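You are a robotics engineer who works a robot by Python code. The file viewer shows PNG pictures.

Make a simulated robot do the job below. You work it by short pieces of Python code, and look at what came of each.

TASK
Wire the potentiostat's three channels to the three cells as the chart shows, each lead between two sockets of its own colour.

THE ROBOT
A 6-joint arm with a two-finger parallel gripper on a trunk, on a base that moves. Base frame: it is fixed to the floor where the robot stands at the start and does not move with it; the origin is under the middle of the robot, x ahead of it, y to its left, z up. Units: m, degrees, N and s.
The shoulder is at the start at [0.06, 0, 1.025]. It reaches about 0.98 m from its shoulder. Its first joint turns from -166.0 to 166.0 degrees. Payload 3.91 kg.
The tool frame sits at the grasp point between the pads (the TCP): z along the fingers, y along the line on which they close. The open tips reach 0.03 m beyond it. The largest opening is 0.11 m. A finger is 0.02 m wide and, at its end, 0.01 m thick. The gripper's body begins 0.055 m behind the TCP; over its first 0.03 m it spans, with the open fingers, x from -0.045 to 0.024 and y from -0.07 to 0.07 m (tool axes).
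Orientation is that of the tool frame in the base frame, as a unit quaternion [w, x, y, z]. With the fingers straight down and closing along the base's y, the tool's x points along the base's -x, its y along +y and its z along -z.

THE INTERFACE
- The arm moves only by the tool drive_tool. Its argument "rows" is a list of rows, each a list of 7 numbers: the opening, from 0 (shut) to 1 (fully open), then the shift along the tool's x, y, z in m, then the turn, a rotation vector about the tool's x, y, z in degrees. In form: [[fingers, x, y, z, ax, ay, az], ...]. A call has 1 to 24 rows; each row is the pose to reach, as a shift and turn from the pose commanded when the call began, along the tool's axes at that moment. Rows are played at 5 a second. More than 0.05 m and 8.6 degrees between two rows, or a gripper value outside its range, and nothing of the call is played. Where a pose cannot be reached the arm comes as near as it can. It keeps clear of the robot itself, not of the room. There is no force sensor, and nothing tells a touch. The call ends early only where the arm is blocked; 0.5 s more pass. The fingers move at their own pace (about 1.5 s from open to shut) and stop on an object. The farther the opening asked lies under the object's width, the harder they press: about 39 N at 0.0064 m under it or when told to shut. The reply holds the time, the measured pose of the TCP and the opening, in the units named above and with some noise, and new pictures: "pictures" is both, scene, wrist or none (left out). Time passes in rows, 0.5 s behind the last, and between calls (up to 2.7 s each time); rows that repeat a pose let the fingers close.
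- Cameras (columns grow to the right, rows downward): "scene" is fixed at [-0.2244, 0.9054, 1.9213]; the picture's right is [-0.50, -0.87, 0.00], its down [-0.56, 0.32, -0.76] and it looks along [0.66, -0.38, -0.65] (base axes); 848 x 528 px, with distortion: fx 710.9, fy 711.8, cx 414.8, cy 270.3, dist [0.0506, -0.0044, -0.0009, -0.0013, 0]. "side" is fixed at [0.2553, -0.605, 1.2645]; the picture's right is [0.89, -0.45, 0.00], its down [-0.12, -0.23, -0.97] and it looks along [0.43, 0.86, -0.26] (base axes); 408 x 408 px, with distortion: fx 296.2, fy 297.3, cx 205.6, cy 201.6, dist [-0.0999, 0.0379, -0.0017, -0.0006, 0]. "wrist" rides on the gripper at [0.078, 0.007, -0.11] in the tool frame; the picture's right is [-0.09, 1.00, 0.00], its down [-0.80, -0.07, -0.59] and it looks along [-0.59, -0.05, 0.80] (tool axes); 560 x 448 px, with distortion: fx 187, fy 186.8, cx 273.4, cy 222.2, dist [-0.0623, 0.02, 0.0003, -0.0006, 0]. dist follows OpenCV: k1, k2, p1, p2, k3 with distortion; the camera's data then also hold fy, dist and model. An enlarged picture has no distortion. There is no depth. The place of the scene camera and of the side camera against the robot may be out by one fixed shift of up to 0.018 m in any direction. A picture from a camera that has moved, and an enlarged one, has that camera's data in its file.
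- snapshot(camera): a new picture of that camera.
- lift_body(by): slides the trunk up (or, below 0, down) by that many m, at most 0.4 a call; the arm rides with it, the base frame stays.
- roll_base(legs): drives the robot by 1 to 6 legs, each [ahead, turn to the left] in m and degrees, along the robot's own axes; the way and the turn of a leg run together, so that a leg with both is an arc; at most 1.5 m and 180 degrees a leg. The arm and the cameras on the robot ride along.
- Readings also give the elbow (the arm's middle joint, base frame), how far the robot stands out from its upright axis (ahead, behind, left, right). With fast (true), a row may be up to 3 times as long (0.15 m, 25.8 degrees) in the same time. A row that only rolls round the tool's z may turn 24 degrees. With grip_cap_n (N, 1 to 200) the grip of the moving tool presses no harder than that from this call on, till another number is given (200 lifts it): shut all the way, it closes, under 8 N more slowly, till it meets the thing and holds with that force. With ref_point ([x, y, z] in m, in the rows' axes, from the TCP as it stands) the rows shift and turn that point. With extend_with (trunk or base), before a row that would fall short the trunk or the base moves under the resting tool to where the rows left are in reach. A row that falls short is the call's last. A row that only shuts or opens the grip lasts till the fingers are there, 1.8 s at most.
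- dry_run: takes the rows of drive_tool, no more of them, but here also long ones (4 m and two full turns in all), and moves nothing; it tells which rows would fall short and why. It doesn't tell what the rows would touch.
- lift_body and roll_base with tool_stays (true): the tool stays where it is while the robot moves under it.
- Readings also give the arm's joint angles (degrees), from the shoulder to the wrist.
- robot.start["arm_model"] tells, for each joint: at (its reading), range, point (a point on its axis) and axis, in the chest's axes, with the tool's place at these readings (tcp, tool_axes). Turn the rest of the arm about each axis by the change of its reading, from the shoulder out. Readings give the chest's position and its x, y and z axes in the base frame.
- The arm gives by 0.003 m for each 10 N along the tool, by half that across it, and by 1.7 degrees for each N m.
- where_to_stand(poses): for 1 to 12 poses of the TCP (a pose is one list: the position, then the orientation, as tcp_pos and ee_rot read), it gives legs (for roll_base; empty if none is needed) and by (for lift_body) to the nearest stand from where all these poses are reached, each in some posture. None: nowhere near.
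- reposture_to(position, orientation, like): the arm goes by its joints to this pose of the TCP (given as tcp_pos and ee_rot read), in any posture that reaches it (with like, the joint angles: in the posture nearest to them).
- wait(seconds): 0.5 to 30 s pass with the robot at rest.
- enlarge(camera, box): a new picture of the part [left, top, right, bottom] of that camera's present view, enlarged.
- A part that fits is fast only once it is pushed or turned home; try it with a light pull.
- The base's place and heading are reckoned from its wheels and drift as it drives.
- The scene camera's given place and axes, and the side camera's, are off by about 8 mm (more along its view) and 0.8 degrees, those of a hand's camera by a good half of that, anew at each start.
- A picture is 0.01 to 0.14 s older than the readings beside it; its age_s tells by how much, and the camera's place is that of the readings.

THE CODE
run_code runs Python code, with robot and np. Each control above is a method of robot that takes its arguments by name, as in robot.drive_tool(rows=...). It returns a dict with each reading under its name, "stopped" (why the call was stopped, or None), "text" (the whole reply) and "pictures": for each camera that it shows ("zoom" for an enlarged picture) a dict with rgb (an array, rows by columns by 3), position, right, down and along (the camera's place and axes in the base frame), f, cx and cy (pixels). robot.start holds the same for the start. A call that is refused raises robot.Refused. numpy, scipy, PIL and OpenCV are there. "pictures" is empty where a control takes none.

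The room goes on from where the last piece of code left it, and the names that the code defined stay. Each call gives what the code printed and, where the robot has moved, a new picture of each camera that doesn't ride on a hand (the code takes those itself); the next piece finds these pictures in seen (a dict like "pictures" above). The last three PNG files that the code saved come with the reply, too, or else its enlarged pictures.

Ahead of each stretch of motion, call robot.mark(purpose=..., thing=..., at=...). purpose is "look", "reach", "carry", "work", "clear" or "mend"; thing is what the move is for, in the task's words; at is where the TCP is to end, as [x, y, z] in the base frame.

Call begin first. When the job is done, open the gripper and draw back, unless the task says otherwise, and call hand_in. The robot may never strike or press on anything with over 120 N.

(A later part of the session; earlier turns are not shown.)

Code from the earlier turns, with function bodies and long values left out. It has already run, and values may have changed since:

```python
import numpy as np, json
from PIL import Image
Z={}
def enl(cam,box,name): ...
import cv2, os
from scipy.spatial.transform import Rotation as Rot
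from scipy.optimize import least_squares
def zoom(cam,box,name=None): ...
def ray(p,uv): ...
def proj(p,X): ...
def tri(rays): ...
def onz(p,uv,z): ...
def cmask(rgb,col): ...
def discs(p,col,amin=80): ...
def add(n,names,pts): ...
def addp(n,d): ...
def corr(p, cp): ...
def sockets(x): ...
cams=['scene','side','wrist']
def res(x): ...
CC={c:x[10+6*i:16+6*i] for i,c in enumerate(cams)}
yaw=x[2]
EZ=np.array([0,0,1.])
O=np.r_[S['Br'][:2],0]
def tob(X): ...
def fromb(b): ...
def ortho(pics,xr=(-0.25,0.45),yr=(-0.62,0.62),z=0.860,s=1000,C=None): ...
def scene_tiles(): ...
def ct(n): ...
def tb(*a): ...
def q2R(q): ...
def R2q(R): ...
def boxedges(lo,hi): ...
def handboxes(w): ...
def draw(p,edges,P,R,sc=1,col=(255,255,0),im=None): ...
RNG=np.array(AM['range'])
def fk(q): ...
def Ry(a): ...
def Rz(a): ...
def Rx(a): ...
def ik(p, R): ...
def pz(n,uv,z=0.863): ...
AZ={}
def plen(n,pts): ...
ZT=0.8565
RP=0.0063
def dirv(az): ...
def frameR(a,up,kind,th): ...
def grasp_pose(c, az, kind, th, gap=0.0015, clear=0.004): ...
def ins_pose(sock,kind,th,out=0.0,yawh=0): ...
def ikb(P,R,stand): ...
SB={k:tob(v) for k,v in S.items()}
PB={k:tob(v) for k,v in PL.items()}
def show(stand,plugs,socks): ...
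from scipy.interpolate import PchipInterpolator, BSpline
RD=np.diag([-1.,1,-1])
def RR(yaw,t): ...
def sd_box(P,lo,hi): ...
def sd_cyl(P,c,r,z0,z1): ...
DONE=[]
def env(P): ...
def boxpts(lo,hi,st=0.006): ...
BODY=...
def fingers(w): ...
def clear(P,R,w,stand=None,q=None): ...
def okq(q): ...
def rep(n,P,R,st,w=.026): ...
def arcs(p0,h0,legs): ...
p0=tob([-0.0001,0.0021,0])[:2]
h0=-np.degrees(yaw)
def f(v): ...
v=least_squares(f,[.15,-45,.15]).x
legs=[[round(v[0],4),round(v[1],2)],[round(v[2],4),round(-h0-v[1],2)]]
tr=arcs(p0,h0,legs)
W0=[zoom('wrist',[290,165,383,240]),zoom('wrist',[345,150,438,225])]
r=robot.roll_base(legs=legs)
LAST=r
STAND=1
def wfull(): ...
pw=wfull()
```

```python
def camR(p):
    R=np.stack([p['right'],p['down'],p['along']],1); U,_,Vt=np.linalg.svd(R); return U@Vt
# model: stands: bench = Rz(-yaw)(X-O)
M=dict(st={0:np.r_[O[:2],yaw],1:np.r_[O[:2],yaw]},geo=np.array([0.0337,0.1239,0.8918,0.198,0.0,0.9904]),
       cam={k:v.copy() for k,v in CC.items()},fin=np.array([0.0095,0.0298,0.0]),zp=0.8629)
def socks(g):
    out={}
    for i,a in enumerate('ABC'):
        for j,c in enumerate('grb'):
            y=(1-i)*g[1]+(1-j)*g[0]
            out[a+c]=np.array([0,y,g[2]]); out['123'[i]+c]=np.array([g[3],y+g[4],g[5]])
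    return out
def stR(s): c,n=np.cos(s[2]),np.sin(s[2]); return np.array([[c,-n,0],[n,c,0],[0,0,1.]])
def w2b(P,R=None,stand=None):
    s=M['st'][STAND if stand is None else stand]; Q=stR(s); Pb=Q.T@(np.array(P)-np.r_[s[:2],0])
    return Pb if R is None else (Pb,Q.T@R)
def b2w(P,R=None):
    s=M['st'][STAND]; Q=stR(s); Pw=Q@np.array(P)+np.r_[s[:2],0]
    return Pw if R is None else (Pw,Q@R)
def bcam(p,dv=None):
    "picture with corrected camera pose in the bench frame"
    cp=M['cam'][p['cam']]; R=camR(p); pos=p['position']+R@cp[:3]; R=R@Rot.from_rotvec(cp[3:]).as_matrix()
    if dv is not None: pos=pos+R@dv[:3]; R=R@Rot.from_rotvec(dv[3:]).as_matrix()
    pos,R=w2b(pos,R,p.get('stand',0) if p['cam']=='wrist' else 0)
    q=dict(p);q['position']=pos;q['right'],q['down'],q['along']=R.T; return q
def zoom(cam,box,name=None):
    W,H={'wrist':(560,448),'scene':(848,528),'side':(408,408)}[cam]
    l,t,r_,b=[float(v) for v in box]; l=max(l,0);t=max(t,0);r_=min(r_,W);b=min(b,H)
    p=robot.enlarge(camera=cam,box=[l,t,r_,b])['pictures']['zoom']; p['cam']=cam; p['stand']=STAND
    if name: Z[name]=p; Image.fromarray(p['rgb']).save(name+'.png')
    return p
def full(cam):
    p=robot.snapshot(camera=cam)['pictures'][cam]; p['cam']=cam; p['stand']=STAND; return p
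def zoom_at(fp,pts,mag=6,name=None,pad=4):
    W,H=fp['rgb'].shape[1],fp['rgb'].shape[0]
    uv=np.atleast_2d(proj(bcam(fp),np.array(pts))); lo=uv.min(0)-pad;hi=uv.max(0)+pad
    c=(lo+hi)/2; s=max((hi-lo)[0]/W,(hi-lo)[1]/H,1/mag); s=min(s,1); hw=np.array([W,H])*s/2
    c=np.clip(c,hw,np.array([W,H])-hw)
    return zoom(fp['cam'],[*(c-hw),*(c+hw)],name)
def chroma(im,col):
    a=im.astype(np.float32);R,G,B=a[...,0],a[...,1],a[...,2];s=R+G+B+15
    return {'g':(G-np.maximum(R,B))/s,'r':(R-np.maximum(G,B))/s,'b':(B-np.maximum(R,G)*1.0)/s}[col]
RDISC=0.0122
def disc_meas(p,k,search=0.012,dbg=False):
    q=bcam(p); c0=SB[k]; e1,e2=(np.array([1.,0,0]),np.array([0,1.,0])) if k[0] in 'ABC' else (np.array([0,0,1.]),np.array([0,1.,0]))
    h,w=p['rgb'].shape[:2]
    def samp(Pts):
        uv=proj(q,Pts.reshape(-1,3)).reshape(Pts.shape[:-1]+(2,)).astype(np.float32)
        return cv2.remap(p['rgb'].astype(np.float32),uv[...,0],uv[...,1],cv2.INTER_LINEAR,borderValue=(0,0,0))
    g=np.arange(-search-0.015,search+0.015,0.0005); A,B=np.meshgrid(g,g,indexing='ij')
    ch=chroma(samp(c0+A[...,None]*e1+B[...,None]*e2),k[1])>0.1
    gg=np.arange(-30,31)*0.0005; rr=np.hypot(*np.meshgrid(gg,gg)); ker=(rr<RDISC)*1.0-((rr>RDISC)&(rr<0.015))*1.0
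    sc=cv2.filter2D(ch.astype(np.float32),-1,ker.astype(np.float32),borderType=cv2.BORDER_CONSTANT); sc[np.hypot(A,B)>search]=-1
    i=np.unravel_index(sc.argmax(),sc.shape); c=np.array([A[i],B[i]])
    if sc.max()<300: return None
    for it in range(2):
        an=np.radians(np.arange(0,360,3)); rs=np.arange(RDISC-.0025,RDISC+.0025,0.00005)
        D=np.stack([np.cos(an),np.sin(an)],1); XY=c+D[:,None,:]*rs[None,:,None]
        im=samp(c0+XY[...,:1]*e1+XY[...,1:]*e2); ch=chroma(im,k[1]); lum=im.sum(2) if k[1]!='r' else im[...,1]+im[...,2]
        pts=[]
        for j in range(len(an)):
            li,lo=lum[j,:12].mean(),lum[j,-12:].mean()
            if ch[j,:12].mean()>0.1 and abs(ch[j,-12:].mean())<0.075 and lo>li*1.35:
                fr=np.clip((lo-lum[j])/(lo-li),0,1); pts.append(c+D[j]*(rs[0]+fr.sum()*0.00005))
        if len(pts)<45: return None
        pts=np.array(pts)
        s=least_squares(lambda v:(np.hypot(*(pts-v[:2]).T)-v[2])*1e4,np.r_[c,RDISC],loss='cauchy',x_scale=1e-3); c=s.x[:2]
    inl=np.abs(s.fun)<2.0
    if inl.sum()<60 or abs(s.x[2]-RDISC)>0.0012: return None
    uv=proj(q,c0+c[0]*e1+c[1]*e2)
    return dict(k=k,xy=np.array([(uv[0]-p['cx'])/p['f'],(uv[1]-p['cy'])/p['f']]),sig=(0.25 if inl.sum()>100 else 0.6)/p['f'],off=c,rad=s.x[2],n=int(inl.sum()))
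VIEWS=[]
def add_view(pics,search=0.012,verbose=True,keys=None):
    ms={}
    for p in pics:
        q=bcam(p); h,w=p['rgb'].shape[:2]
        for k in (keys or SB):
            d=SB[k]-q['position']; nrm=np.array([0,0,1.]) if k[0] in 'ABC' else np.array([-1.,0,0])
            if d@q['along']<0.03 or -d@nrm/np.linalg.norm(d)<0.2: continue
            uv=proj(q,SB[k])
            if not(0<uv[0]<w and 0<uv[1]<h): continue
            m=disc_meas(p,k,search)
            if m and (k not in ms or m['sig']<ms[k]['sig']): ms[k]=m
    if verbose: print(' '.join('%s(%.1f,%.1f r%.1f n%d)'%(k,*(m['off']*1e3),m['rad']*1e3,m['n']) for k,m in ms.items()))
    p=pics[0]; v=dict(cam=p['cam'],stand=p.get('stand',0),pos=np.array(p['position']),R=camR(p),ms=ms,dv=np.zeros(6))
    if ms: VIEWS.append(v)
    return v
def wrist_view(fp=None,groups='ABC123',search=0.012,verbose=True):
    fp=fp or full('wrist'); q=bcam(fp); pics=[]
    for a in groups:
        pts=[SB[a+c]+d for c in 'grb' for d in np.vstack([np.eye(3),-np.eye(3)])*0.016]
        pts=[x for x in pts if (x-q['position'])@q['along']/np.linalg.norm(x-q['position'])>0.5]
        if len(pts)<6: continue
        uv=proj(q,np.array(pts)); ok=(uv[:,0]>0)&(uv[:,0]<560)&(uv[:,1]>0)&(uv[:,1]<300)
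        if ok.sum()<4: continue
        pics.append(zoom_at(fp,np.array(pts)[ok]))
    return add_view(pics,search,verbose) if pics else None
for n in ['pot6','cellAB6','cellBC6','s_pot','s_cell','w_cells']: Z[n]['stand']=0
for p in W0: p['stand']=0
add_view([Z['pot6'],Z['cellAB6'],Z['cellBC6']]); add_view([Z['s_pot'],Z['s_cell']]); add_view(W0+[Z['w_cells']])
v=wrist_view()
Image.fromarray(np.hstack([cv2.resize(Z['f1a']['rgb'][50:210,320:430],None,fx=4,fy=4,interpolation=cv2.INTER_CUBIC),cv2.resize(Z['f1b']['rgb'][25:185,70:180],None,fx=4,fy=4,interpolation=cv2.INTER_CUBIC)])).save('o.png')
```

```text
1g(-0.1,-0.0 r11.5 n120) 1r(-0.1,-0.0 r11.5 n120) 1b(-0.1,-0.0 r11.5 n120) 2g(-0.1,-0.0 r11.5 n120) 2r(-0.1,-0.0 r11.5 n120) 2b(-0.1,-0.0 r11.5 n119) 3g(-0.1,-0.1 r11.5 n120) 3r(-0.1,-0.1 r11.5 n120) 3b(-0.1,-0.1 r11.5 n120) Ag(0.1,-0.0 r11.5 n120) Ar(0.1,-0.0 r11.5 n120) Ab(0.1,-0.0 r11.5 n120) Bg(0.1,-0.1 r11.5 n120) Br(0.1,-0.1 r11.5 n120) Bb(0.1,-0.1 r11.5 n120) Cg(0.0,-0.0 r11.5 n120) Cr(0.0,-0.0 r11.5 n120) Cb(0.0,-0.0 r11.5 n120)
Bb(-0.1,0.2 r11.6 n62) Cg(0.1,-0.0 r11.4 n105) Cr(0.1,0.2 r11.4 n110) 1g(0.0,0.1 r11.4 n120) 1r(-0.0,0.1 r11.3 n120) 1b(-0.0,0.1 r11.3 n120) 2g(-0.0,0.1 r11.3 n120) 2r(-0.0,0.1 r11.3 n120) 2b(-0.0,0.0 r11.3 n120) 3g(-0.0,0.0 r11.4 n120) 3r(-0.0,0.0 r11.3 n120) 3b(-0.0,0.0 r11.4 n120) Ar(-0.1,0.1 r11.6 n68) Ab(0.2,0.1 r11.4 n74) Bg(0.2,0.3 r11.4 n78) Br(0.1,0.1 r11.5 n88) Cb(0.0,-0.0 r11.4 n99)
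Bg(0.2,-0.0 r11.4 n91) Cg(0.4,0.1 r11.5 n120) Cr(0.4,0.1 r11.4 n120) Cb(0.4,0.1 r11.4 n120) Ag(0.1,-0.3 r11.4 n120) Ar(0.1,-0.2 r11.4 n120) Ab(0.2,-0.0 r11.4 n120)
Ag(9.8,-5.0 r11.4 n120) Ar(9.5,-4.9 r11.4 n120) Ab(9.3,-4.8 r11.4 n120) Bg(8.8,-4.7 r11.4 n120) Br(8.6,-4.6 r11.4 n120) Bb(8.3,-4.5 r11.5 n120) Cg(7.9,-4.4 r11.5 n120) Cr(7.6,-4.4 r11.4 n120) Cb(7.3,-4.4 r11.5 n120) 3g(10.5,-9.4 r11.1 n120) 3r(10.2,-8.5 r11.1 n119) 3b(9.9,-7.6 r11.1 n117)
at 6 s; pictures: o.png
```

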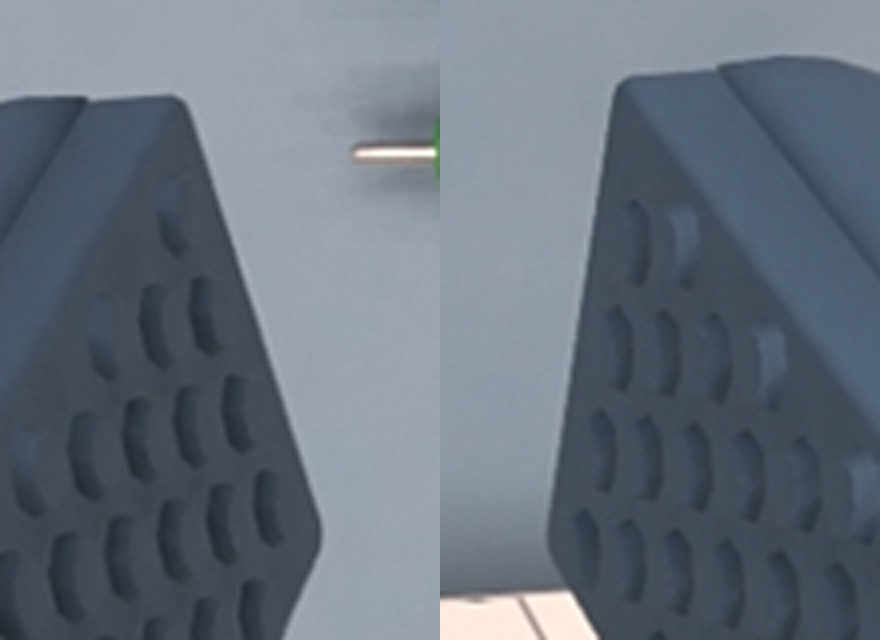

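```python
RDISC=0.0115
sp,cp_=0.5951,0.8037; n_=np.hypot(sp,cp_); sp/=n_;cp_/=n_
RCT=Rz(5)@np.array([[0,-cp_,-sp],[1,0,0],[0,-sp,cp_]]); TCT=Rz(5)@np.array([0.0784,0,-0.1096])
for rd,p in ((robot.start,robot.start['pictures']['wrist']),(LAST,pw)):
    R=camR(p)@RCT.T; print(np.degrees(Rot.from_matrix(q2R(rd['ee_rot']).T@R).as_rotvec()), R.T@(p['position']-np.array(rd['tcp_pos']))-TCT)
def nxy(p,uv): return np.array([(uv[0]-p['cx'])/p['f'],(uv[1]-p['cy'])/p['f']])
FOBS=[(nxy(Z['f1a'],(365.4,73.1)),1,-1,.11),(nxy(Z['f1a'],(400.6,185.1)),-1,-1,.11),(nxy(Z['f1b'],(113.9,44.4)),1,1,.11),(nxy(Z['f1b'],(95.9,161.1)),-1,1,.11)]
def rv(v): return Rot.from_rotvec(v).as_matrix()
def tcam(p):
    "wrist picture with corrected camera pose in the tool frame"
    cp=M['cam']['wrist']; q=dict(p); q['position']=TCT+RCT@cp[:3]; q['right'],q['down'],q['along']=(RCT@rv(cp[3:])).T; return q
PRI={'scene':np.r_[[.012]*3,[.012]*3],'side':np.r_[[.012]*3,[.012]*3],'wrist':np.r_[[.003]*3,[.006]*3]}
SDV=np.r_[[.0002]*3,[.0005]*3]
from scipy.sparse import lil_matrix
def BA(verbose=True,views=None):
    global SB
    views=views or VIEWS
    sts=sorted(M['st']); ns=len(sts); wv=[v for v in views if v['cam']=='wrist']
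    x0=np.concatenate([M['st'][s] for s in sts]+[M['geo']]+[M['cam'][c] for c in cams]+[M['fin']]+[v['dv'] for v in wv])
    ng=3*ns+6+18+3
    pre=[(v,list(v['ms']),np.array([m['xy'] for m in v['ms'].values()]),np.array([m['sig'] for m in v['ms'].values()])) for v in views]
    def unpack(x):
        return {s:x[3*i:3*i+3] for i,s in enumerate(sts)},x[3*ns:3*ns+6],{c:x[3*ns+6+6*i:3*ns+12+6*i] for i,c in enumerate(cams)},x[ng-3:ng]
    def res(x,blocks=None):
        st,g,C,fin=unpack(x); Sx=socks(g); r=[]; j=0; CR={c:rv(C[c][3:]) for c in cams}
        for v,ks,xy,sg in pre:
            cp=C[v['cam']]; pos=v['pos']+v['R']@cp[:3]; R=v['R']@CR[v['cam']]; s=st[0]; ex=[]
            if v['cam']=='wrist':
                dv=x[ng+6*j:ng+6*j+6]; j+=1; pos=pos+R@dv[:3]; R=R@rv(dv[3:]); s=st[v['stand']]; ex=dv/SDV
            W=np.array([Sx[k] for k in ks])@stR(s).T+np.r_[s[:2],0]; c=(W-pos)@R
            sg2=np.hypot(sg,0.00004/c[:,2])
            rr=np.r_[((c[:,:2]/c[:,2:]-xy)/sg2[:,None]).ravel(),ex]; r.append(rr)
            if blocks is not None: blocks.append((len(rr),j-1 if v['cam']=='wrist' else None))
        cp=C['wrist']; pos=TCT+RCT@cp[:3]; R=RCT@CR['wrist']; e=[]
        for xy,sx,sy,w in FOBS:
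            c=(np.array([sx*fin[0],sy*(w/2+fin[2]),fin[1]])-pos)@R; e+=list((c[:2]/c[2]-xy)/0.001)
        e+=list((fin-[.0098,.0298,.0003])/[.0005,.0004,.0005])
        for c in cams: e+=list(C[c]/PRI[c])
        r.append(np.array(e))
        if blocks is not None: blocks.append((len(e),None))
        return np.concatenate(r)
    bl=[]; r0=res(x0,bl); spm=lil_matrix((len(r0),len(x0)),dtype=int); spm[:,:ng]=1; i=0
    for n,j in bl:
        if j is not None: spm[i:i+n,ng+6*j:ng+6*j+6]=1
        i+=n
    from scipy.optimize._numdiff import approx_derivative, group_columns
    grp=group_columns(spm); x=x0.copy()
    for it in range(8):
        r=res(x); J=approx_derivative(res,x,abs_step=1e-7,method='2-point',sparsity=(spm,grp)).toarray()
        w=1/np.sqrt(1+(r/3)**2) if it>1 else np.ones_like(r)
        H=(J*w[:,None]**2).T@J; dx=-np.linalg.solve(H,J.T@(r*w*w)); x+=dx
        if it>2 and np.abs(dx).max()<2e-6: break
    r=res(x); sd=np.sqrt(np.diag(np.linalg.inv(H)))
    M['st'],M['geo'],M['cam'],M['fin']=unpack(x); SB=socks(M['geo'])
    for j,v in enumerate(wv): v['dv']=x[ng+6*j:ng+6*j+6]
    if verbose:
        a,b,c,d=unpack(sd*1e3)
        print('rms %.2f max %.1f'%(r.std(),np.abs(r).max()),'stand',M['st'][STAND]*1e3,a[STAND]); print('geo',M['geo']*1e3,b)
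        print('wrist',M['cam']['wrist']*1e3,c['wrist'],'fin',M['fin']*1e3)
        print('last dv',[np.round(v['dv']*1e3,2) for v in wv[-3:]])
BA()
print(M)
```

```text
[ 0.0181  0.0026 -0.0319] [-0.     -0.0002  0.    ]
[ 0.0172  0.0924 -0.1712] [ 0.002   0.0016 -0.0003]
rms 0.30 max 1.8 stand [718.7706 303.1145 219.757 ] [1.4334 2.4368 1.7176]
geo [ 33.6935 123.8675 889.7791 198.1107   0.079  988.1595] [0.301  1.1033 4.9144 1.8344 0.2046 4.1574]
wrist [-3.7013 -1.7072  0.6465  5.6707  3.5865  0.0003] [0.3465 0.54   1.3011 2.9298 1.9334 1.2654] fin [ 9.6597 29.7674  0.401 ]
last dv [array([-0.01, -0.01,  0.01,  0.01, -0.01, -0.09]), array([ 0.  ,  0.01, -0.01,  0.01,  0.04,  0.03])]
{'st': {0: array([0.7092, 0.3049, 0.2276]), 1: array([0.7188, 0.3031, 0.2198])}, 'geo': array([0.0337, 0.1239, 0.8898, 0.1981, 0.0001, 0.9882]), 'cam': {'scene': array([-0.0104,  0.006 , -0.0007,  0.0067,  0.0104,  0.0217]), 'side': array([-0.0077, -0.0009,  0.0086,  0.0023,  0.0096,  0.0035]), 'wrist': array([-0.0037, -0.0017,  0.0006,  0.0057,  0.0036,  0.    ])}, 'fin': array([0.0097, 0.0298, 0.0004]), 'zp': 0.8629}
at 6 s; pictures: none, as the robot has not moved
```

```python
def RR(yaw,t,roll=0): return Rot.from_euler('ZXY',[yaw,roll,-t],degrees=True).as_matrix()@RD
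def toE(R,near=None):
    y,ro,t=Rot.from_matrix(R@RD).as_euler('ZXY',degrees=True)
    if near is not None: y=y+360*np.round((near-y)/360)
    return np.array([y,-t,ro])
def pose_from(p):
    R=camR(p)@RCT.T; return np.array(p['position'])-R@TCT,R
def meas():
    fp=full('wrist'); P,R=pose_from(fp); return (*w2b(P,R),fp)
P_,R_=pose_from(full('wrist'))
CMD=dict(P=P_,R=R_,w=0.11,yaw=0.)   # commanded pose, odometry frame
def cur():
    P,R=w2b(CMD['P'],CMD['R']); return np.r_[P,toE(R,CMD['yaw']),CMD['w']]
def st7(P,R,w,near=0): return np.r_[P,toE(R,near),w]
def stand_now():
    c=w2b(LAST['chest position']); ax=np.array(LAST['chest axes'][0]); h=np.degrees(np.arctan2(ax[1],ax[0])-M['st'][STAND][2])
    return (c[0],c[1],h,c[2])
def plan(ctrl,v=0.04,om=7.8,vend=0.25,vstart=0.35,start=None,acc=0.3):
    C=np.array([cur() if start is None else start]+[np.array(c,float) for c in ctrl]); n=len(C); k=min(3,n-1) if n>4 else min(2,n-1)
    kn=np.r_[[0]*k,np.linspace(0,1,n-k+1),[1]*k]; sp=BSpline(kn,C,k); u=np.linspace(0,1,600); X=sp(u)
    Rs=Rot.from_euler('ZXY',np.stack([X[:,3],X[:,5],-X[:,4]],1),degrees=True)
    da=np.degrees((Rs[:-1].inv()*Rs[1:]).magnitude()); dp=np.linalg.norm(np.diff(X[:,:3],axis=0),axis=1); dw=np.abs(np.diff(X[:,6]))
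    s=np.r_[0,np.cumsum(np.maximum.reduce([dp/v,da/om,dw/0.014])+1e-9)]; L=s[-1]
    for N in range(1,200):
        i=np.arange(N); steps=np.minimum.reduce([np.ones(N),vstart+acc*i,vend+acc*0.8*(N-1-i)])
        if steps.sum()>=L: break
    ss=np.cumsum(steps)*L/steps.sum()
    return sp(np.interp(ss,s,u))
def check(X,held=None,show=False):
    st=stand_now(); q0=np.array(LAST['joint angles']); qs=[q0]; worst={}
    for x in X:
        P,R=x[:3],RR(*x[3:6]); s=ikb(P,R,st)
        if s is None: print('UNREACHABLE',x); return
        s=[np.r_[q[:4],q[4]+360*np.round((qs[-1][4]-q[4])/360),q[5],q[6]+360*np.round((qs[-1][6]-q[6])/360)] for q in s]
        q=min(s,key=lambda q:np.abs(q-qs[-1]).sum()); qs.append(q)
        if not okq(q): print('LIMIT',q.round())
        c=clear(P,R,x[6],st,q)
        if held is not None:
            E=env(P+held@R.T); k=min(E,key=lambda k:E[k].min()); c['held']=(round(float(E[k].min()),4),k)
        for k,v_ in c.items():
            if k not in worst or v_[0]<worst[k][0]: worst[k]=(*v_,len(qs)-2)
        if show: print(x.round(3),q.round())
    qs=np.array(qs); print('rows',len(X),'maxstep',np.abs(np.diff(qs,axis=0)).max(0).round(),'min|q6|',np.abs(qs[:,5]).min().round(),'maxq4',qs[:,3].max().round(),'end',qs[-1].round()); print(worst)
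def torows(X):
    rows=[]
    for x in X:
        P,R=b2w(x[:3],RR(*x[3:6]))
        rows.append([float(np.clip(x[6]/0.11,0,1)),*map(float,CMD['R'].T@(P-CMD['P'])),*map(float,np.degrees(Rot.from_matrix(CMD['R'].T@R).as_rotvec()))])
    return rows
LOG=[]
def play(X,quiet=False,**kw):
    global LAST
    X=np.atleast_2d(X); nch=int(np.ceil(len(X)/24))
    for Xi in np.array_split(X,nch):
        r=robot.drive_tool(rows=torows(Xi),**kw); LAST=r; x=Xi[-1]
        CMD['P'],CMD['R']=b2w(x[:3],RR(*x[3:6])); CMD['w']=x[6]; CMD['yaw']=x[3]
        e=(w2b(r['tcp_pos'])-x[:3])*1e3
        if not quiet: print('t',r['time'],'err mm',e.round(2),'w',r['grip_width'],'q',r['joint angles'],'chest z',r['chest position'][2])
        extra=[l for l in r['text'].split('\n') if l.split(':')[0] not in ('time','tcp_pos','ee_rot','grip_width','joint angles','elbow','trunk travel left (down, up)','robot x, y, heading','stands out','chest position','chest axes')]
        if extra: print('NOTE',extra)
        if r['stopped']: print('STOPPED',r['stopped']); raise RuntimeError('stopped')
    return r
def mark(purpose,thing,P): robot.mark(purpose=purpose,thing=thing,at=b2w(P[:3]).round(4).tolist())
def plug_onz(p,uv,z=None): return onz(bcam(p),uv,(ZT+RP) if z is None else z)
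ZT=SB['Br'][2]-0.0352
Z['blue']['stand']=0
c=plug_onz(Z['blue'],(311,180)); print(c,cur(),stand_now())
P,R=grasp_pose(c,65,'C',45); g=st7(P,R,0.026,-115); print(g)
pre=g+[0,0,.04,0,0,0,0]
X=plan([pre+[0.02,0,.2,15,15,0,.02],pre])
check(X); print(robot.dry_run(rows=torows(X))['text'])
```

```text
[-0.0666 -0.255   0.8609] [-0.0279 -0.2478  1.305   0.7922 -0.0789  0.0967  0.11  ] (np.float64(-0.5149690484412791), np.float64(-0.32025718847432816), np.float64(0.7586195615306465), np.float64(1.0252))
[  -0.0747   -0.2725    0.8844 -115.      -45.        0.        0.026 ]
rows 20 maxstep [ 2.  3.  0.  6. 11.  6.  9.] min|q6| 45.0 maxq4 140.0 end [ 16.  17.   0. 140.  77.  45.  32.]
{'fing': (0.0415, 'table', 19), 'body': (0.0769, 'table', 19), 'arm': (0.1498, 'table', 19)}
every row is in reach
at 6 s; pictures: scene, side
```

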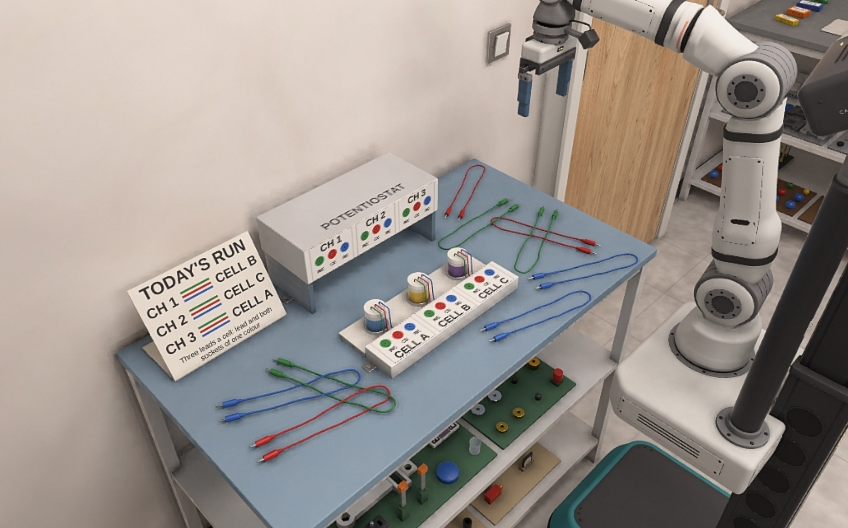

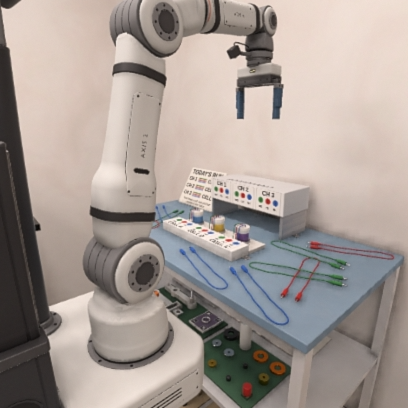

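```python
fp=full('wrist')
TOP={k:zoom_at(fp,[PB[k+'a'],PB[k+'b']]) for k in ['B3','B2','R2','G2','G3','R3','G1','B1','R1']}
mark('reach','blue lead',g)
play(X)
P,R,fp=meas(); print(P,toE(R,-115),cur())
Image.fromarray(fp['rgb']).resize((1120,896),Image.LANCZOS).save('w.png')
v=wrist_view(fp)
zoom_at(fp,[c+dirv(65)*.03,c-dirv(65)*.03],name='pg',pad=10)
```

```text
t 10.4 err mm [ 2.07 -3.32 -1.46] w 0.0256 q [15.9, 17.5, 0.0, 139.7, 76.9, 45.5, 32.2] chest z 1.0253
NOTE ["joints allow a turn about the tool's z of: [140.0, -200.0]"]
[-0.0728 -0.2766  0.9223] [-115.1363  -44.9398    0.0421] [  -0.0747   -0.2725    0.9244 -115.      -45.        0.        0.026 ]
Bb(-3.0,-10.5 r11.0 n119) Cg(-3.0,-8.3 r11.1 n120) Cr(-3.0,-7.2 r11.1 n120) Cb(-3.0,-6.1 r11.1 n100)
at 10 s; pictures: scene, side, w.png, pg.png
```

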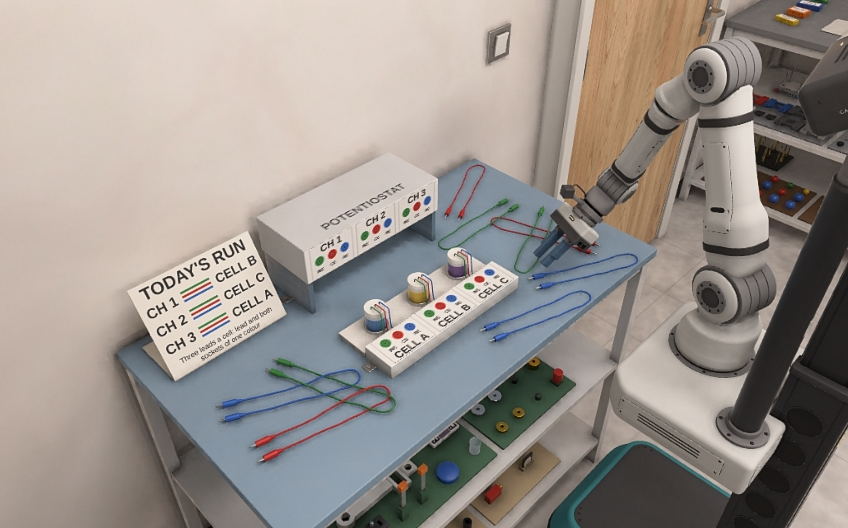

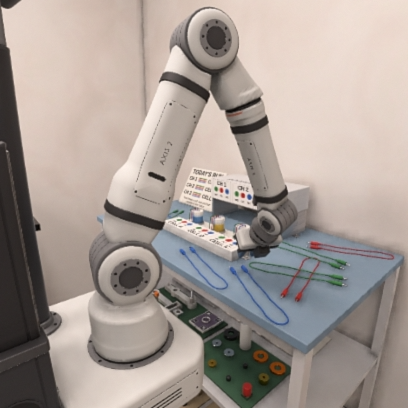

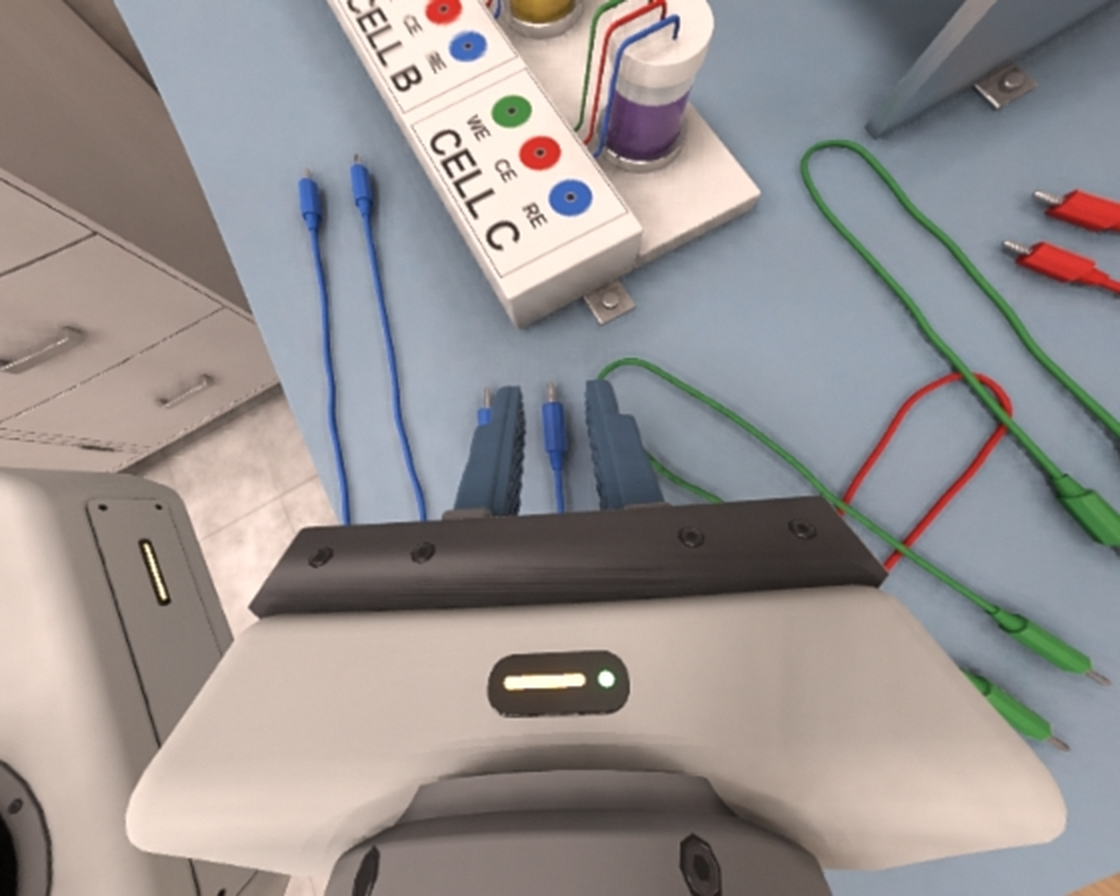

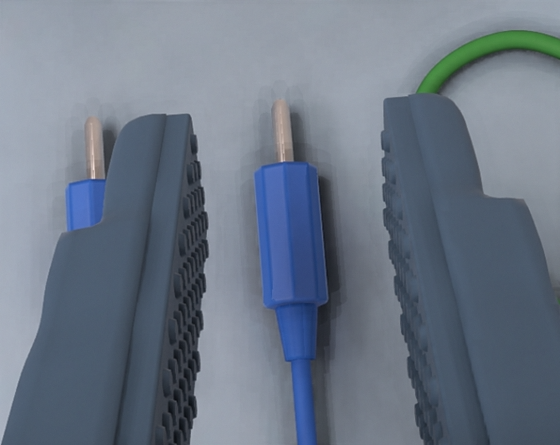

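```python
print(w2b(LAST['tcp_pos']))
for i in range(4):
    P,R,fp=meas(); print(P,toE(R,-115),fp['age_s'],fp['position'])
v=wrist_view(fp)
BA()
```

```text
[-0.0726 -0.2758  0.9229]
[-0.0728 -0.2766  0.9223] [-115.1363  -44.9398    0.0421] 0.044 [ 0.7098 -0.0058  1.0551]
[-0.0728 -0.2766  0.9223] [-115.1363  -44.9398    0.0421] 0.044 [ 0.7098 -0.0058  1.0551]
[-0.0728 -0.2766  0.9223] [-115.1363  -44.9398    0.0421] 0.044 [ 0.7098 -0.0058  1.0551]
[-0.0728 -0.2766  0.9223] [-115.1363  -44.9398    0.0421] 0.044 [ 0.7098 -0.0058  1.0551]
Bb(-3.0,-10.5 r11.1 n119) Cg(-3.0,-8.3 r11.1 n120) Cr(-3.0,-7.2 r11.1 n120) Cb(-3.0,-6.1 r11.1 n100)
rms 0.33 max 1.8 stand [718.8746 305.747  219.2663] [0.3921 1.2517 1.3913]
geo [ 34.1327 125.4344 882.0557 200.7727   0.0757 981.7046] [0.1155 0.4025 1.1047 0.7539 0.1957 1.2972]
wrist [-3.4293 -1.5915  0.8903  7.5169  2.022  -0.4504] [0.2831 0.2632 1.0279 1.3423 1.5599 1.1795] fin [ 9.6548 30.0267  0.3997]
last dv [array([-0.08, -0.05, -0.01,  0.19, -0.14,  0.08]), array([ 0.  , -0.04,  0.  , -0.  ,  0.02, -0.06]), array([ 0.  , -0.04,  0.  , -0.  ,  0.02, -0.07])]
at 10 s; pictures: 076_zoom.png, 077_zoom.png
```

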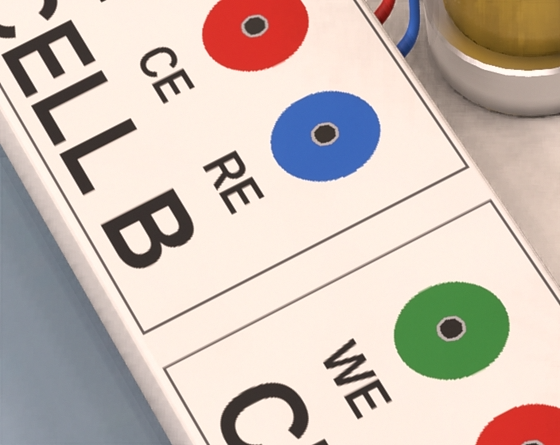

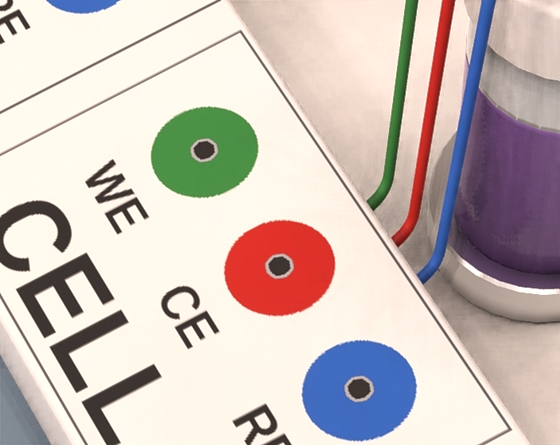

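```python
VIEWS.pop()
im=Z['pg']['rgb'][80:400,210:370]
a=cv2.resize(im,None,fx=3,fy=3,interpolation=cv2.INTER_CUBIC)
a=np.clip((a.astype(float)-30)*1.6,0,255).astype(np.uint8)
fs=full('scene'); p2=zoom_at(fs,[PB['R2a'],PB['R2b']]); p3=zoom_at(fp,[PB['R3a'],PB['R3b']]); p4=zoom_at(fp,[PB['G3a'],PB['G3b']])
Image.fromarray(a).save('o.png')
Image.fromarray(cv2.resize(p3['rgb'],None,fx=2,fy=2,interpolation=cv2.INTER_CUBIC)).save('o2.png')
p5=zoom_at(fp,[PB['G2a']])
Image.fromarray(cv2.resize(p5['rgb'],None,fx=2,fy=2,interpolation=cv2.INTER_CUBIC)).save('o3.png')
```

```text
at 10 s; pictures: o.png, o2.png, o3.png
```

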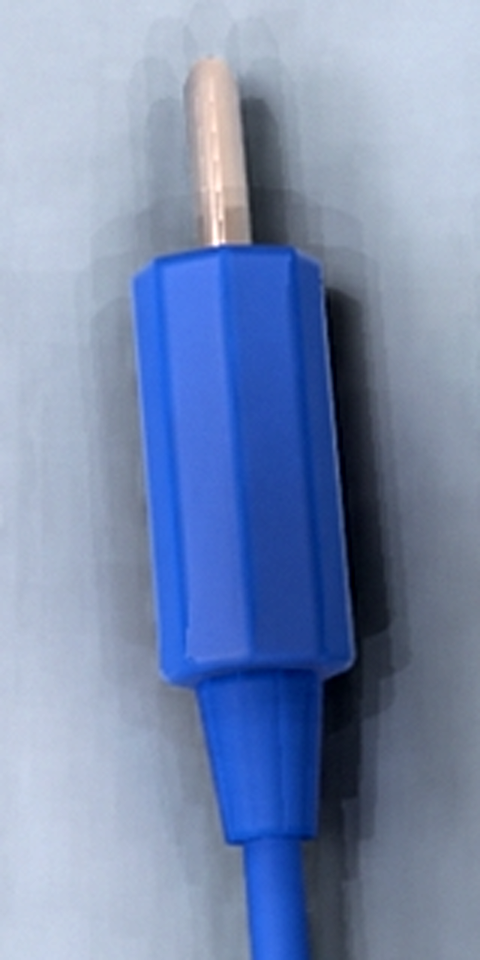

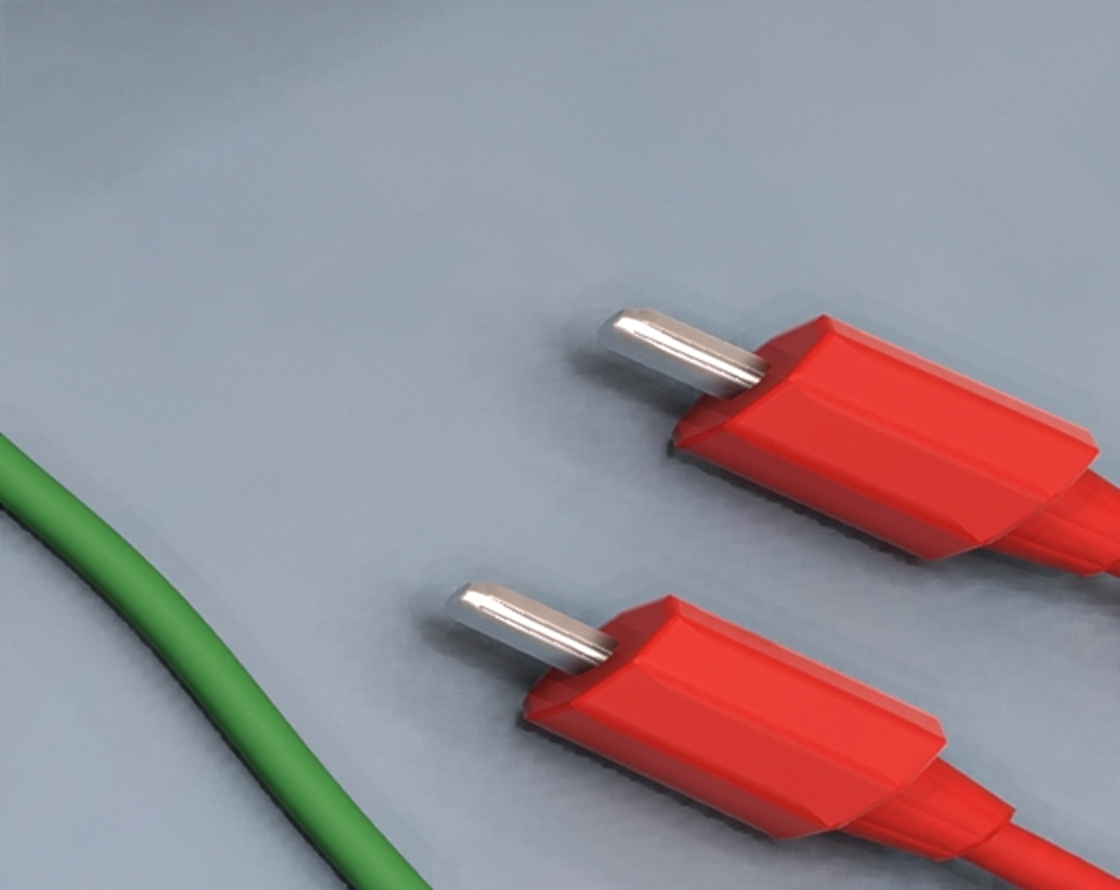

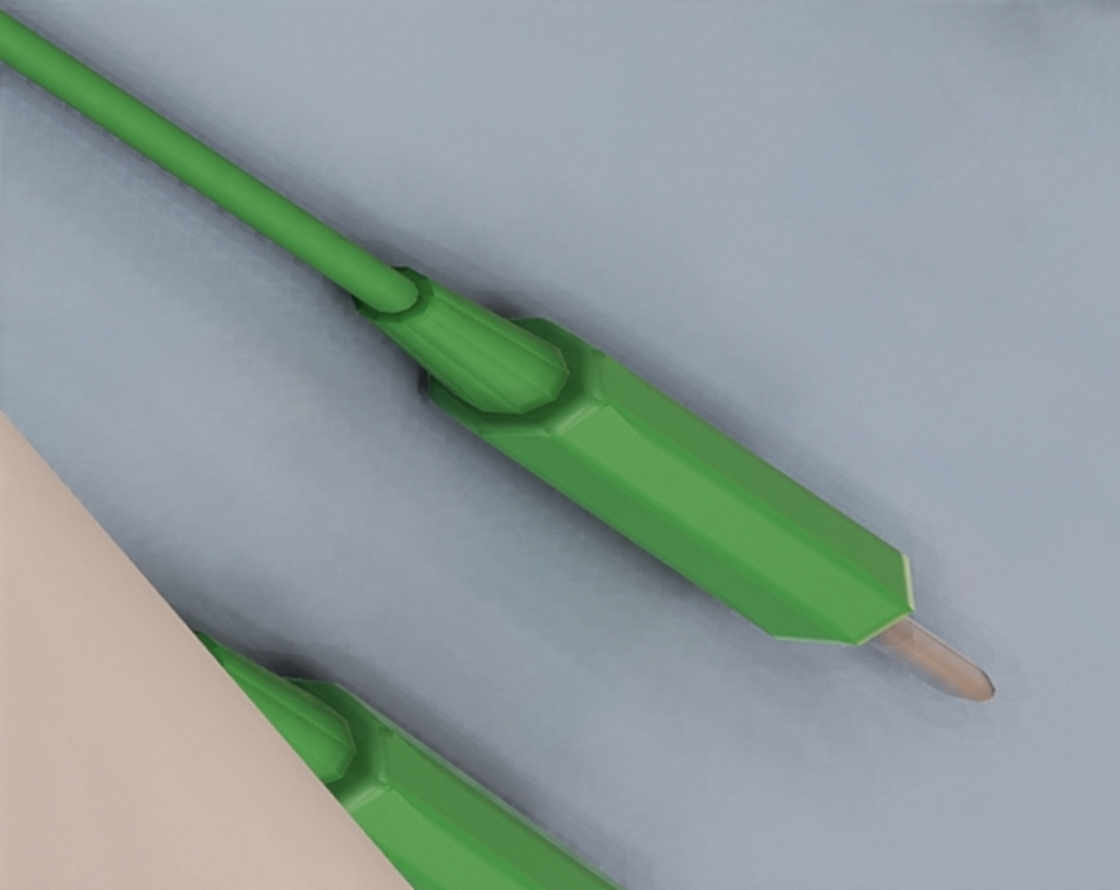

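```python
import inspect
PD=dict(R=0.0065,Lb=0.026,r1=0.0045,r2=0.003,Lr=0.010,Lp=0.014)
def ring(c,a,r,roll=0,n=8,up=None):
    up=EZ if up is None else up
    e1=up-a*(up@a); e1/=np.linalg.norm(e1); e2=np.cross(a,e1); an=np.radians(roll)+np.arange(n)*2*np.pi/n
    return c+r*(np.outer(np.cos(an),e1)+np.outer(np.sin(an),e2))
def parts(c,a,D=None,roll=0,up=None):
    D=D or PD; h=D['Lb']/2; k=dict(roll=roll,up=up)
    return dict(body=np.vstack([ring(c+a*h,a,D['R'],**k),ring(c-a*h,a,D['R'],**k)]),
      rel=np.vstack([ring(c-a*h,a,D['r1'],n=12,**k),ring(c-a*(h+D['Lr']),a,D['r2'],n=12,**k)]),
      cab=np.vstack([ring(c-a*(h+D['Lr']),a,.0024,**k),ring(c-a*(h+D['Lr']+.02),a,.0024,**k)]),
      pin=np.vstack([ring(c+a*h,a,.002,n=12,**k),ring(c+a*(h+D['Lp']-.0017),a,.002,n=12,**k),ring(c+a*(h+D['Lp']),a,.001,n=12,**k)]))
def cdiff(im,col):
    a=im.astype(np.float32);R,G,B=a[...,0],a[...,1],a[...,2]
    return {'g':G-(R+B)/2,'r':R-(G+B)/2,'b':B-(R+G)/2}[col]
def hull(uv): return cv2.convexHull(uv.astype(np.float32),returnPoints=False)[:,0]
def inside(poly,pt,m=0): return cv2.pointPolygonTest(poly.astype(np.float32),(float(pt[0]),float(pt[1])),True)>-m
def edge_matches(q,pt,col,rng=6,occ=(),step=2.5):
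    if 'cd'+col not in q: q['cd'+col]=cdiff(q['rgb'],col); q['ch'+col]=chroma(q['rgb'],col)
    UV={k:proj(q,v) for k,v in pt.items()}; HI={k:hull(v) for k,v in UV.items()}; out=[]; h,w=q['rgb'].shape[:2]
    ts=np.arange(-rng-2,rng+2.01,0.5)
    for k in ('body','rel'):
        idx=HI[k]; cen=UV[k][idx].mean(0)
        for i,j in zip(idx,np.roll(idx,-1)):
            a,b=UV[k][i],UV[k][j]; L=np.linalg.norm(b-a)
            if L<2: continue
            n=np.array([b[1]-a[1],a[0]-b[0]])/L; n*=np.sign(n@(a-cen)); m=max(1,int(L/step))
            for t in (np.arange(m)+.5)/m:
                x=a+t*(b-a)
                if not(4<x[0]<w-5 and 4<x[1]<h-5): continue
                if any(inside(UV[o][HI[o]],x,2) for o in UV if o!=k) or any(inside(o,x,2) for o in occ): continue
                L_=(x+ts[:,None]*n).astype(np.float32)[None]
                pr=cv2.remap(q['cd'+col],L_[...,0],L_[...,1],cv2.INTER_LINEAR)[0]; pc=cv2.remap(q['ch'+col],L_[...,0],L_[...,1],cv2.INTER_LINEAR)[0]
                g=pc[:-4]-pc[4:]; i0=g.argmax()+2
                lo,hi=max(i0-5,0),min(i0+5,len(pr)-1)
                if g.max()<0.04 or pc[lo]<0.13 or pc[hi]>0.12 or pr[lo]-pr[hi]<15: continue
                fr=np.clip((pr[lo:hi+1]-pr[hi])/(pr[lo]-pr[hi]),0,1); d=ts[lo]+(fr.sum()-0.5)*0.5
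                out.append((k,i,j,t,n,x+d*n))
    return out
def edge_res(q,pt,ms):
    if not ms: return np.zeros(0)
    UV={k:proj(q,pt[k]) for k in ('body','rel')}
    return np.array([((1-t)*UV[k][i]+t*UV[k][j]-y)@n for k,i,j,t,n,y in ms])
def axv(az,el=0): return dirv(az)*np.cos(np.radians(el))+EZ*np.sin(np.radians(el))
def fing_occ(q,w,P=None,R=None):
    # outlines of fingers and hand; q in tool frame unless P,R are given
    out=[]
    for lo,hi in handboxes(w)[:4]+[((-.03,-.066,-.1),(.024,.066,-.055))]:
        V=np.array([[a,b,d] for a in (lo[0],hi[0]) for b in (lo[1],hi[1]) for d in (lo[2],hi[2])])
        if P is not None: V=P+V@R.T
        if ((V-q['position'])@q['along']).min()<0.005: continue
        uv=proj(q,V); out.append(uv[hull(uv)])
    return out
def overlay(q,pt,sc=2,crop=None,extra=None):
    im=np.ascontiguousarray(cv2.resize(q['rgb'],None,fx=sc,fy=sc,interpolation=cv2.INTER_CUBIC)); allp=[]
    for k in ('body','rel','pin'):
        uv=proj(q,pt[k]); allp.append(uv); uv=(uv[hull(uv)]+.5)*sc-.5
        cv2.polylines(im,[np.round(uv*16).astype(np.int32)],True,(255,255,0),1,cv2.LINE_AA,4)
    if extra is not None:
        for x in np.atleast_2d(proj(q,extra)): cv2.drawMarker(im,tuple(np.round((x+.5)*sc-.5).astype(int).tolist()),(0,255,255),cv2.MARKER_CROSS,9,1)
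    if crop:
        c=(np.vstack(allp).mean(0)*sc).astype(int); im=np.pad(im,((crop,crop),(crop,crop),(0,0)))
        c=np.clip(c,0,np.array(im.shape[1::-1])-2*crop); im=im[c[1]:c[1]+2*crop,c[0]:c[0]+2*crop]
    return im
def coarse(q,c,az,col,rad=0.008,daz=12):
    "best match of the body's outline to the colour mask, on the bench"
    m=(chroma(q['rgb'],col)>0.13).astype(np.float32)*2-1; best=(-1e9,)
    for a_ in az+np.arange(-daz,daz+.1,4):
        a=dirv(a_); pt=parts(c,a); T=np.zeros(m.shape,np.uint8)
        for k in ('body','rel'):
            uv=proj(q,pt[k]); cv2.fillConvexPoly(T,np.round(uv[hull(uv)]).astype(np.int32),1)
        u0=proj(q,c); ys,xs=np.nonzero(T)
        if len(xs)==0: continue
        ri=cv2.dilate(T,np.ones((9,9),np.uint8))-T; y2,x2=np.nonzero(ri); xs,ys,x2,y2=xs[::5],ys[::5],x2[::5],y2[::5]
        for dx in np.arange(-rad,rad+1e-6,0.001):
            for dy in np.arange(-rad,rad+1e-6,0.001):
                d=np.round(proj(q,c+[dx,dy,0])-u0).astype(int); f=lambda x,y:m[np.clip(y+d[1],0,m.shape[0]-1),np.clip(x+d[0],0,m.shape[1]-1)].sum()
                s=f(xs,ys)-f(x2,y2)
                if s>best[0]: best=(s,c+[dx,dy,0],a_)
    return best[1],best[2]
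# priors on the round sizes
GEOP=True
_BAsrc=None
def BA(verbose=True,views=None):
    global SB
    views=views or VIEWS
    sts=sorted(M['st']); ns=len(sts); wv=[v for v in views if v['cam']=='wrist']
    x0=np.concatenate([M['st'][s] for s in sts]+[M['geo']]+[M['cam'][c] for c in cams]+[M['fin']]+[v['dv'] for v in wv])
    ng=3*ns+6+18+3
    pre=[(v,list(v['ms']),np.array([m['xy'] for m in v['ms'].values()]),np.array([m['sig'] for m in v['ms'].values()])) for v in views]
    def unpack(x):
        return {s:x[3*i:3*i+3] for i,s in enumerate(sts)},x[3*ns:3*ns+6],{c:x[3*ns+6+6*i:3*ns+12+6*i] for i,c in enumerate(cams)},x[ng-3:ng]
    def res(x,blocks=None):
        st,g,C,fin=unpack(x); Sx=socks(g); r=[]; j=0; CR={c:rv(C[c][3:]) for c in cams}
        for v,ks,xy,sg in pre:
            cp=C[v['cam']]; pos=v['pos']+v['R']@cp[:3]; R=v['R']@CR[v['cam']]; s=st[0]; ex=[]
            if v['cam']=='wrist':
                dv=x[ng+6*j:ng+6*j+6]; j+=1; pos=pos+R@dv[:3]; R=R@rv(dv[3:]); s=st[v['stand']]; ex=dv/SDV
            W=np.array([Sx[k] for k in ks])@stR(s).T+np.r_[s[:2],0]; c=(W-pos)@R
            sg2=np.hypot(sg,0.00004/c[:,2])
            rr=np.r_[((c[:,:2]/c[:,2:]-xy)/sg2[:,None]).ravel(),ex]; r.append(rr)
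            if blocks is not None: blocks.append((len(rr),j-1 if v['cam']=='wrist' else None))
        cp=C['wrist']; pos=TCT+RCT@cp[:3]; R=RCT@CR['wrist']; e=[]
        for xy,sx,sy,w in FOBS:
            c=(np.array([sx*fin[0],sy*(w/2+fin[2]),fin[1]])-pos)@R; e+=list((c[:2]/c[2]-xy)/0.001)
        e+=list((fin-[.0098,.0298,.0003])/[.0005,.0004,.0005])+[(g[1]-0.125)/0.0001]
        for c in cams: e+=list(C[c]/PRI[c])
        r.append(np.array(e))
        if blocks is not None: blocks.append((len(e),None))
        return np.concatenate(r)
    bl=[]; r0=res(x0,bl); spm=lil_matrix((len(r0),len(x0)),dtype=int); spm[:,:ng]=1; i=0
    for n,j in bl:
        if j is not None: spm[i:i+n,ng+6*j:ng+6*j+6]=1
        i+=n
    from scipy.optimize._numdiff import approx_derivative, group_columns
    grp=group_columns(spm); x=x0.copy()
    for it in range(8):
        r=res(x); J=approx_derivative(res,x,abs_step=1e-7,method='2-point',sparsity=(spm,grp)).toarray()
        w=1/np.sqrt(1+(r/3)**2) if it>1 else np.ones_like(r)
        H=(J*w[:,None]**2).T@J; dx=-np.linalg.solve(H,J.T@(r*w*w)); x+=dx
        if it>2 and np.abs(dx).max()<2e-6: break
    r=res(x); sd=np.sqrt(np.diag(np.linalg.inv(H)))
    M['st'],M['geo'],M['cam'],M['fin']=unpack(x); SB=socks(M['geo'])
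    for j,v in enumerate(wv): v['dv']=x[ng+6*j:ng+6*j+6]
    if verbose:
        a,b,c,d=unpack(sd*1e3)
        print('rms %.2f max %.1f'%(r.std(),np.abs(r).max()),'stand',(M['st'][STAND]*1e3).round(2),a[STAND].round(2)); print('geo',(M['geo']*1e3).round(2),b.round(2))
        print('wrist',(M['cam']['wrist']*1e3).round(2),c['wrist'].round(2),'fin',(M['fin']*1e3).round(2))
        print('last dv',[np.round(v['dv']*1e3,2) for v in wv[-2:]])
SDV=np.r_[[.0003]*3,[.0007]*3]
BA()
ZT=SB['Br'][2]-0.0355
fs=full('scene')
sets={}
for k,wz in (('B3a',Z['pg']),('R3a',p3),('R3b',p3),('G2a',p5),('B2a',zoom_at(fp,[PB['B2a'],PB['B2b']]))):
    sc_=zoom_at(fs,[PB[k]]) if k!='B3a' else Z['blue']
    qs=[bcam(wz),bcam(TOP[k[:2]]),bcam(sc_)]
    c0=np.r_[PB[k][:2]*1.009,ZT+RP]; c0,a0=coarse(qs[0],c0,AZ[k],k[0].lower(),rad=0.006,daz=8)
    sets[k]=[qs,c0,a0]; print(k,c0,a0)
ks=list(sets); dn=['R','Lb','r1','r2','Lr']
x=np.r_[[PD[d] for d in dn],np.concatenate([np.r_[sets[k][1],sets[k][2]*1e-3] for k in ks])]
def mk(x,i): return parts(x[5+4*i:8+4*i],dirv(x[8+4*i]*1e3),dict(PD,**dict(zip(dn,x[:5]))))
for it,rng in enumerate([8,6,4,3]):
    MS=[[edge_matches(q,mk(x,i),k[0].lower(),rng) for q in sets[k][0]] for i,k in enumerate(ks)]
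    f=lambda x:np.concatenate([edge_res(q,mk(x,i),m) for i,k in enumerate(ks) for q,m in zip(sets[k][0],MS[i])])
    s=least_squares(f,x,loss='soft_l1',x_scale=1e-3,f_scale=0.7); x=s.x
print(dict(zip(dn,x[:5]*1e3)),s.fun.std()); print(x[5:].reshape(-1,4)*1e3, [[len(m) for m in ms] for ms in MS], SB['Br'])
Image.fromarray(np.vstack([np.hstack([overlay(sets[k][0][j],mk(x,i),1,130) for i,k in enumerate(ks)]) for j in range(3)])).save('o.png')
```

```text
rms 0.34 max 1.9 stand [718.72 304.54 218.9 ] [0.49 0.47 1.49]
geo [ 34.01 125.02 882.97 200.15   0.03 982.39] [0.03 0.1  0.96 0.46 0.19 1.26]
wrist [-3.24 -1.42  1.25  8.66  0.99 -0.57] [0.22 0.29 1.08 1.23 1.2  1.2 ] fin [ 9.63 29.98  0.27]
last dv [array([-0.15, -0.07,  0.07,  0.18, -0.21,  0.12]), array([-0.05, -0.15, -0.06,  0.1 , -0.03, -0.2 ])]
B3a [-0.066  -0.2591  0.8538] 64.54864273163132
R3a [ 0.2573 -0.297   0.8538] 118.65686671400304
R3b [ 0.2256 -0.3132  0.8538] 114.9404183404931
G2a [ 0.0891 -0.4657  0.8538] -67.3268175152269
B2a [-0.0987 -0.0558  0.8538] 75.59898083793728
{'R': np.float64(5.9469750009485995), 'Lb': np.float64(25.381253032795072), 'r1': np.float64(3.9755346656349033), 'r2': np.float64(2.697974901577854), 'Lr': np.float64(10.729188631025549)} 0.5263948969641483
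[[ -65.8223 -258.1317  852.774    65.7237]
 [ 262.0897 -295.9797  850.6908  117.4371]
 [ 230.115  -312.7244  850.7101  117.2038]
 [  92.5721 -469.7269  850.4196  -65.9224]
 [ -98.1423  -53.6811  852.6918   74.1967]] [[166, 67, 48], [163, 41, 42], [193, 43, 42], [240, 47, 42], [125, 62, 76]] [0.    0.    0.883]
at 10 s; pictures: o.png
```

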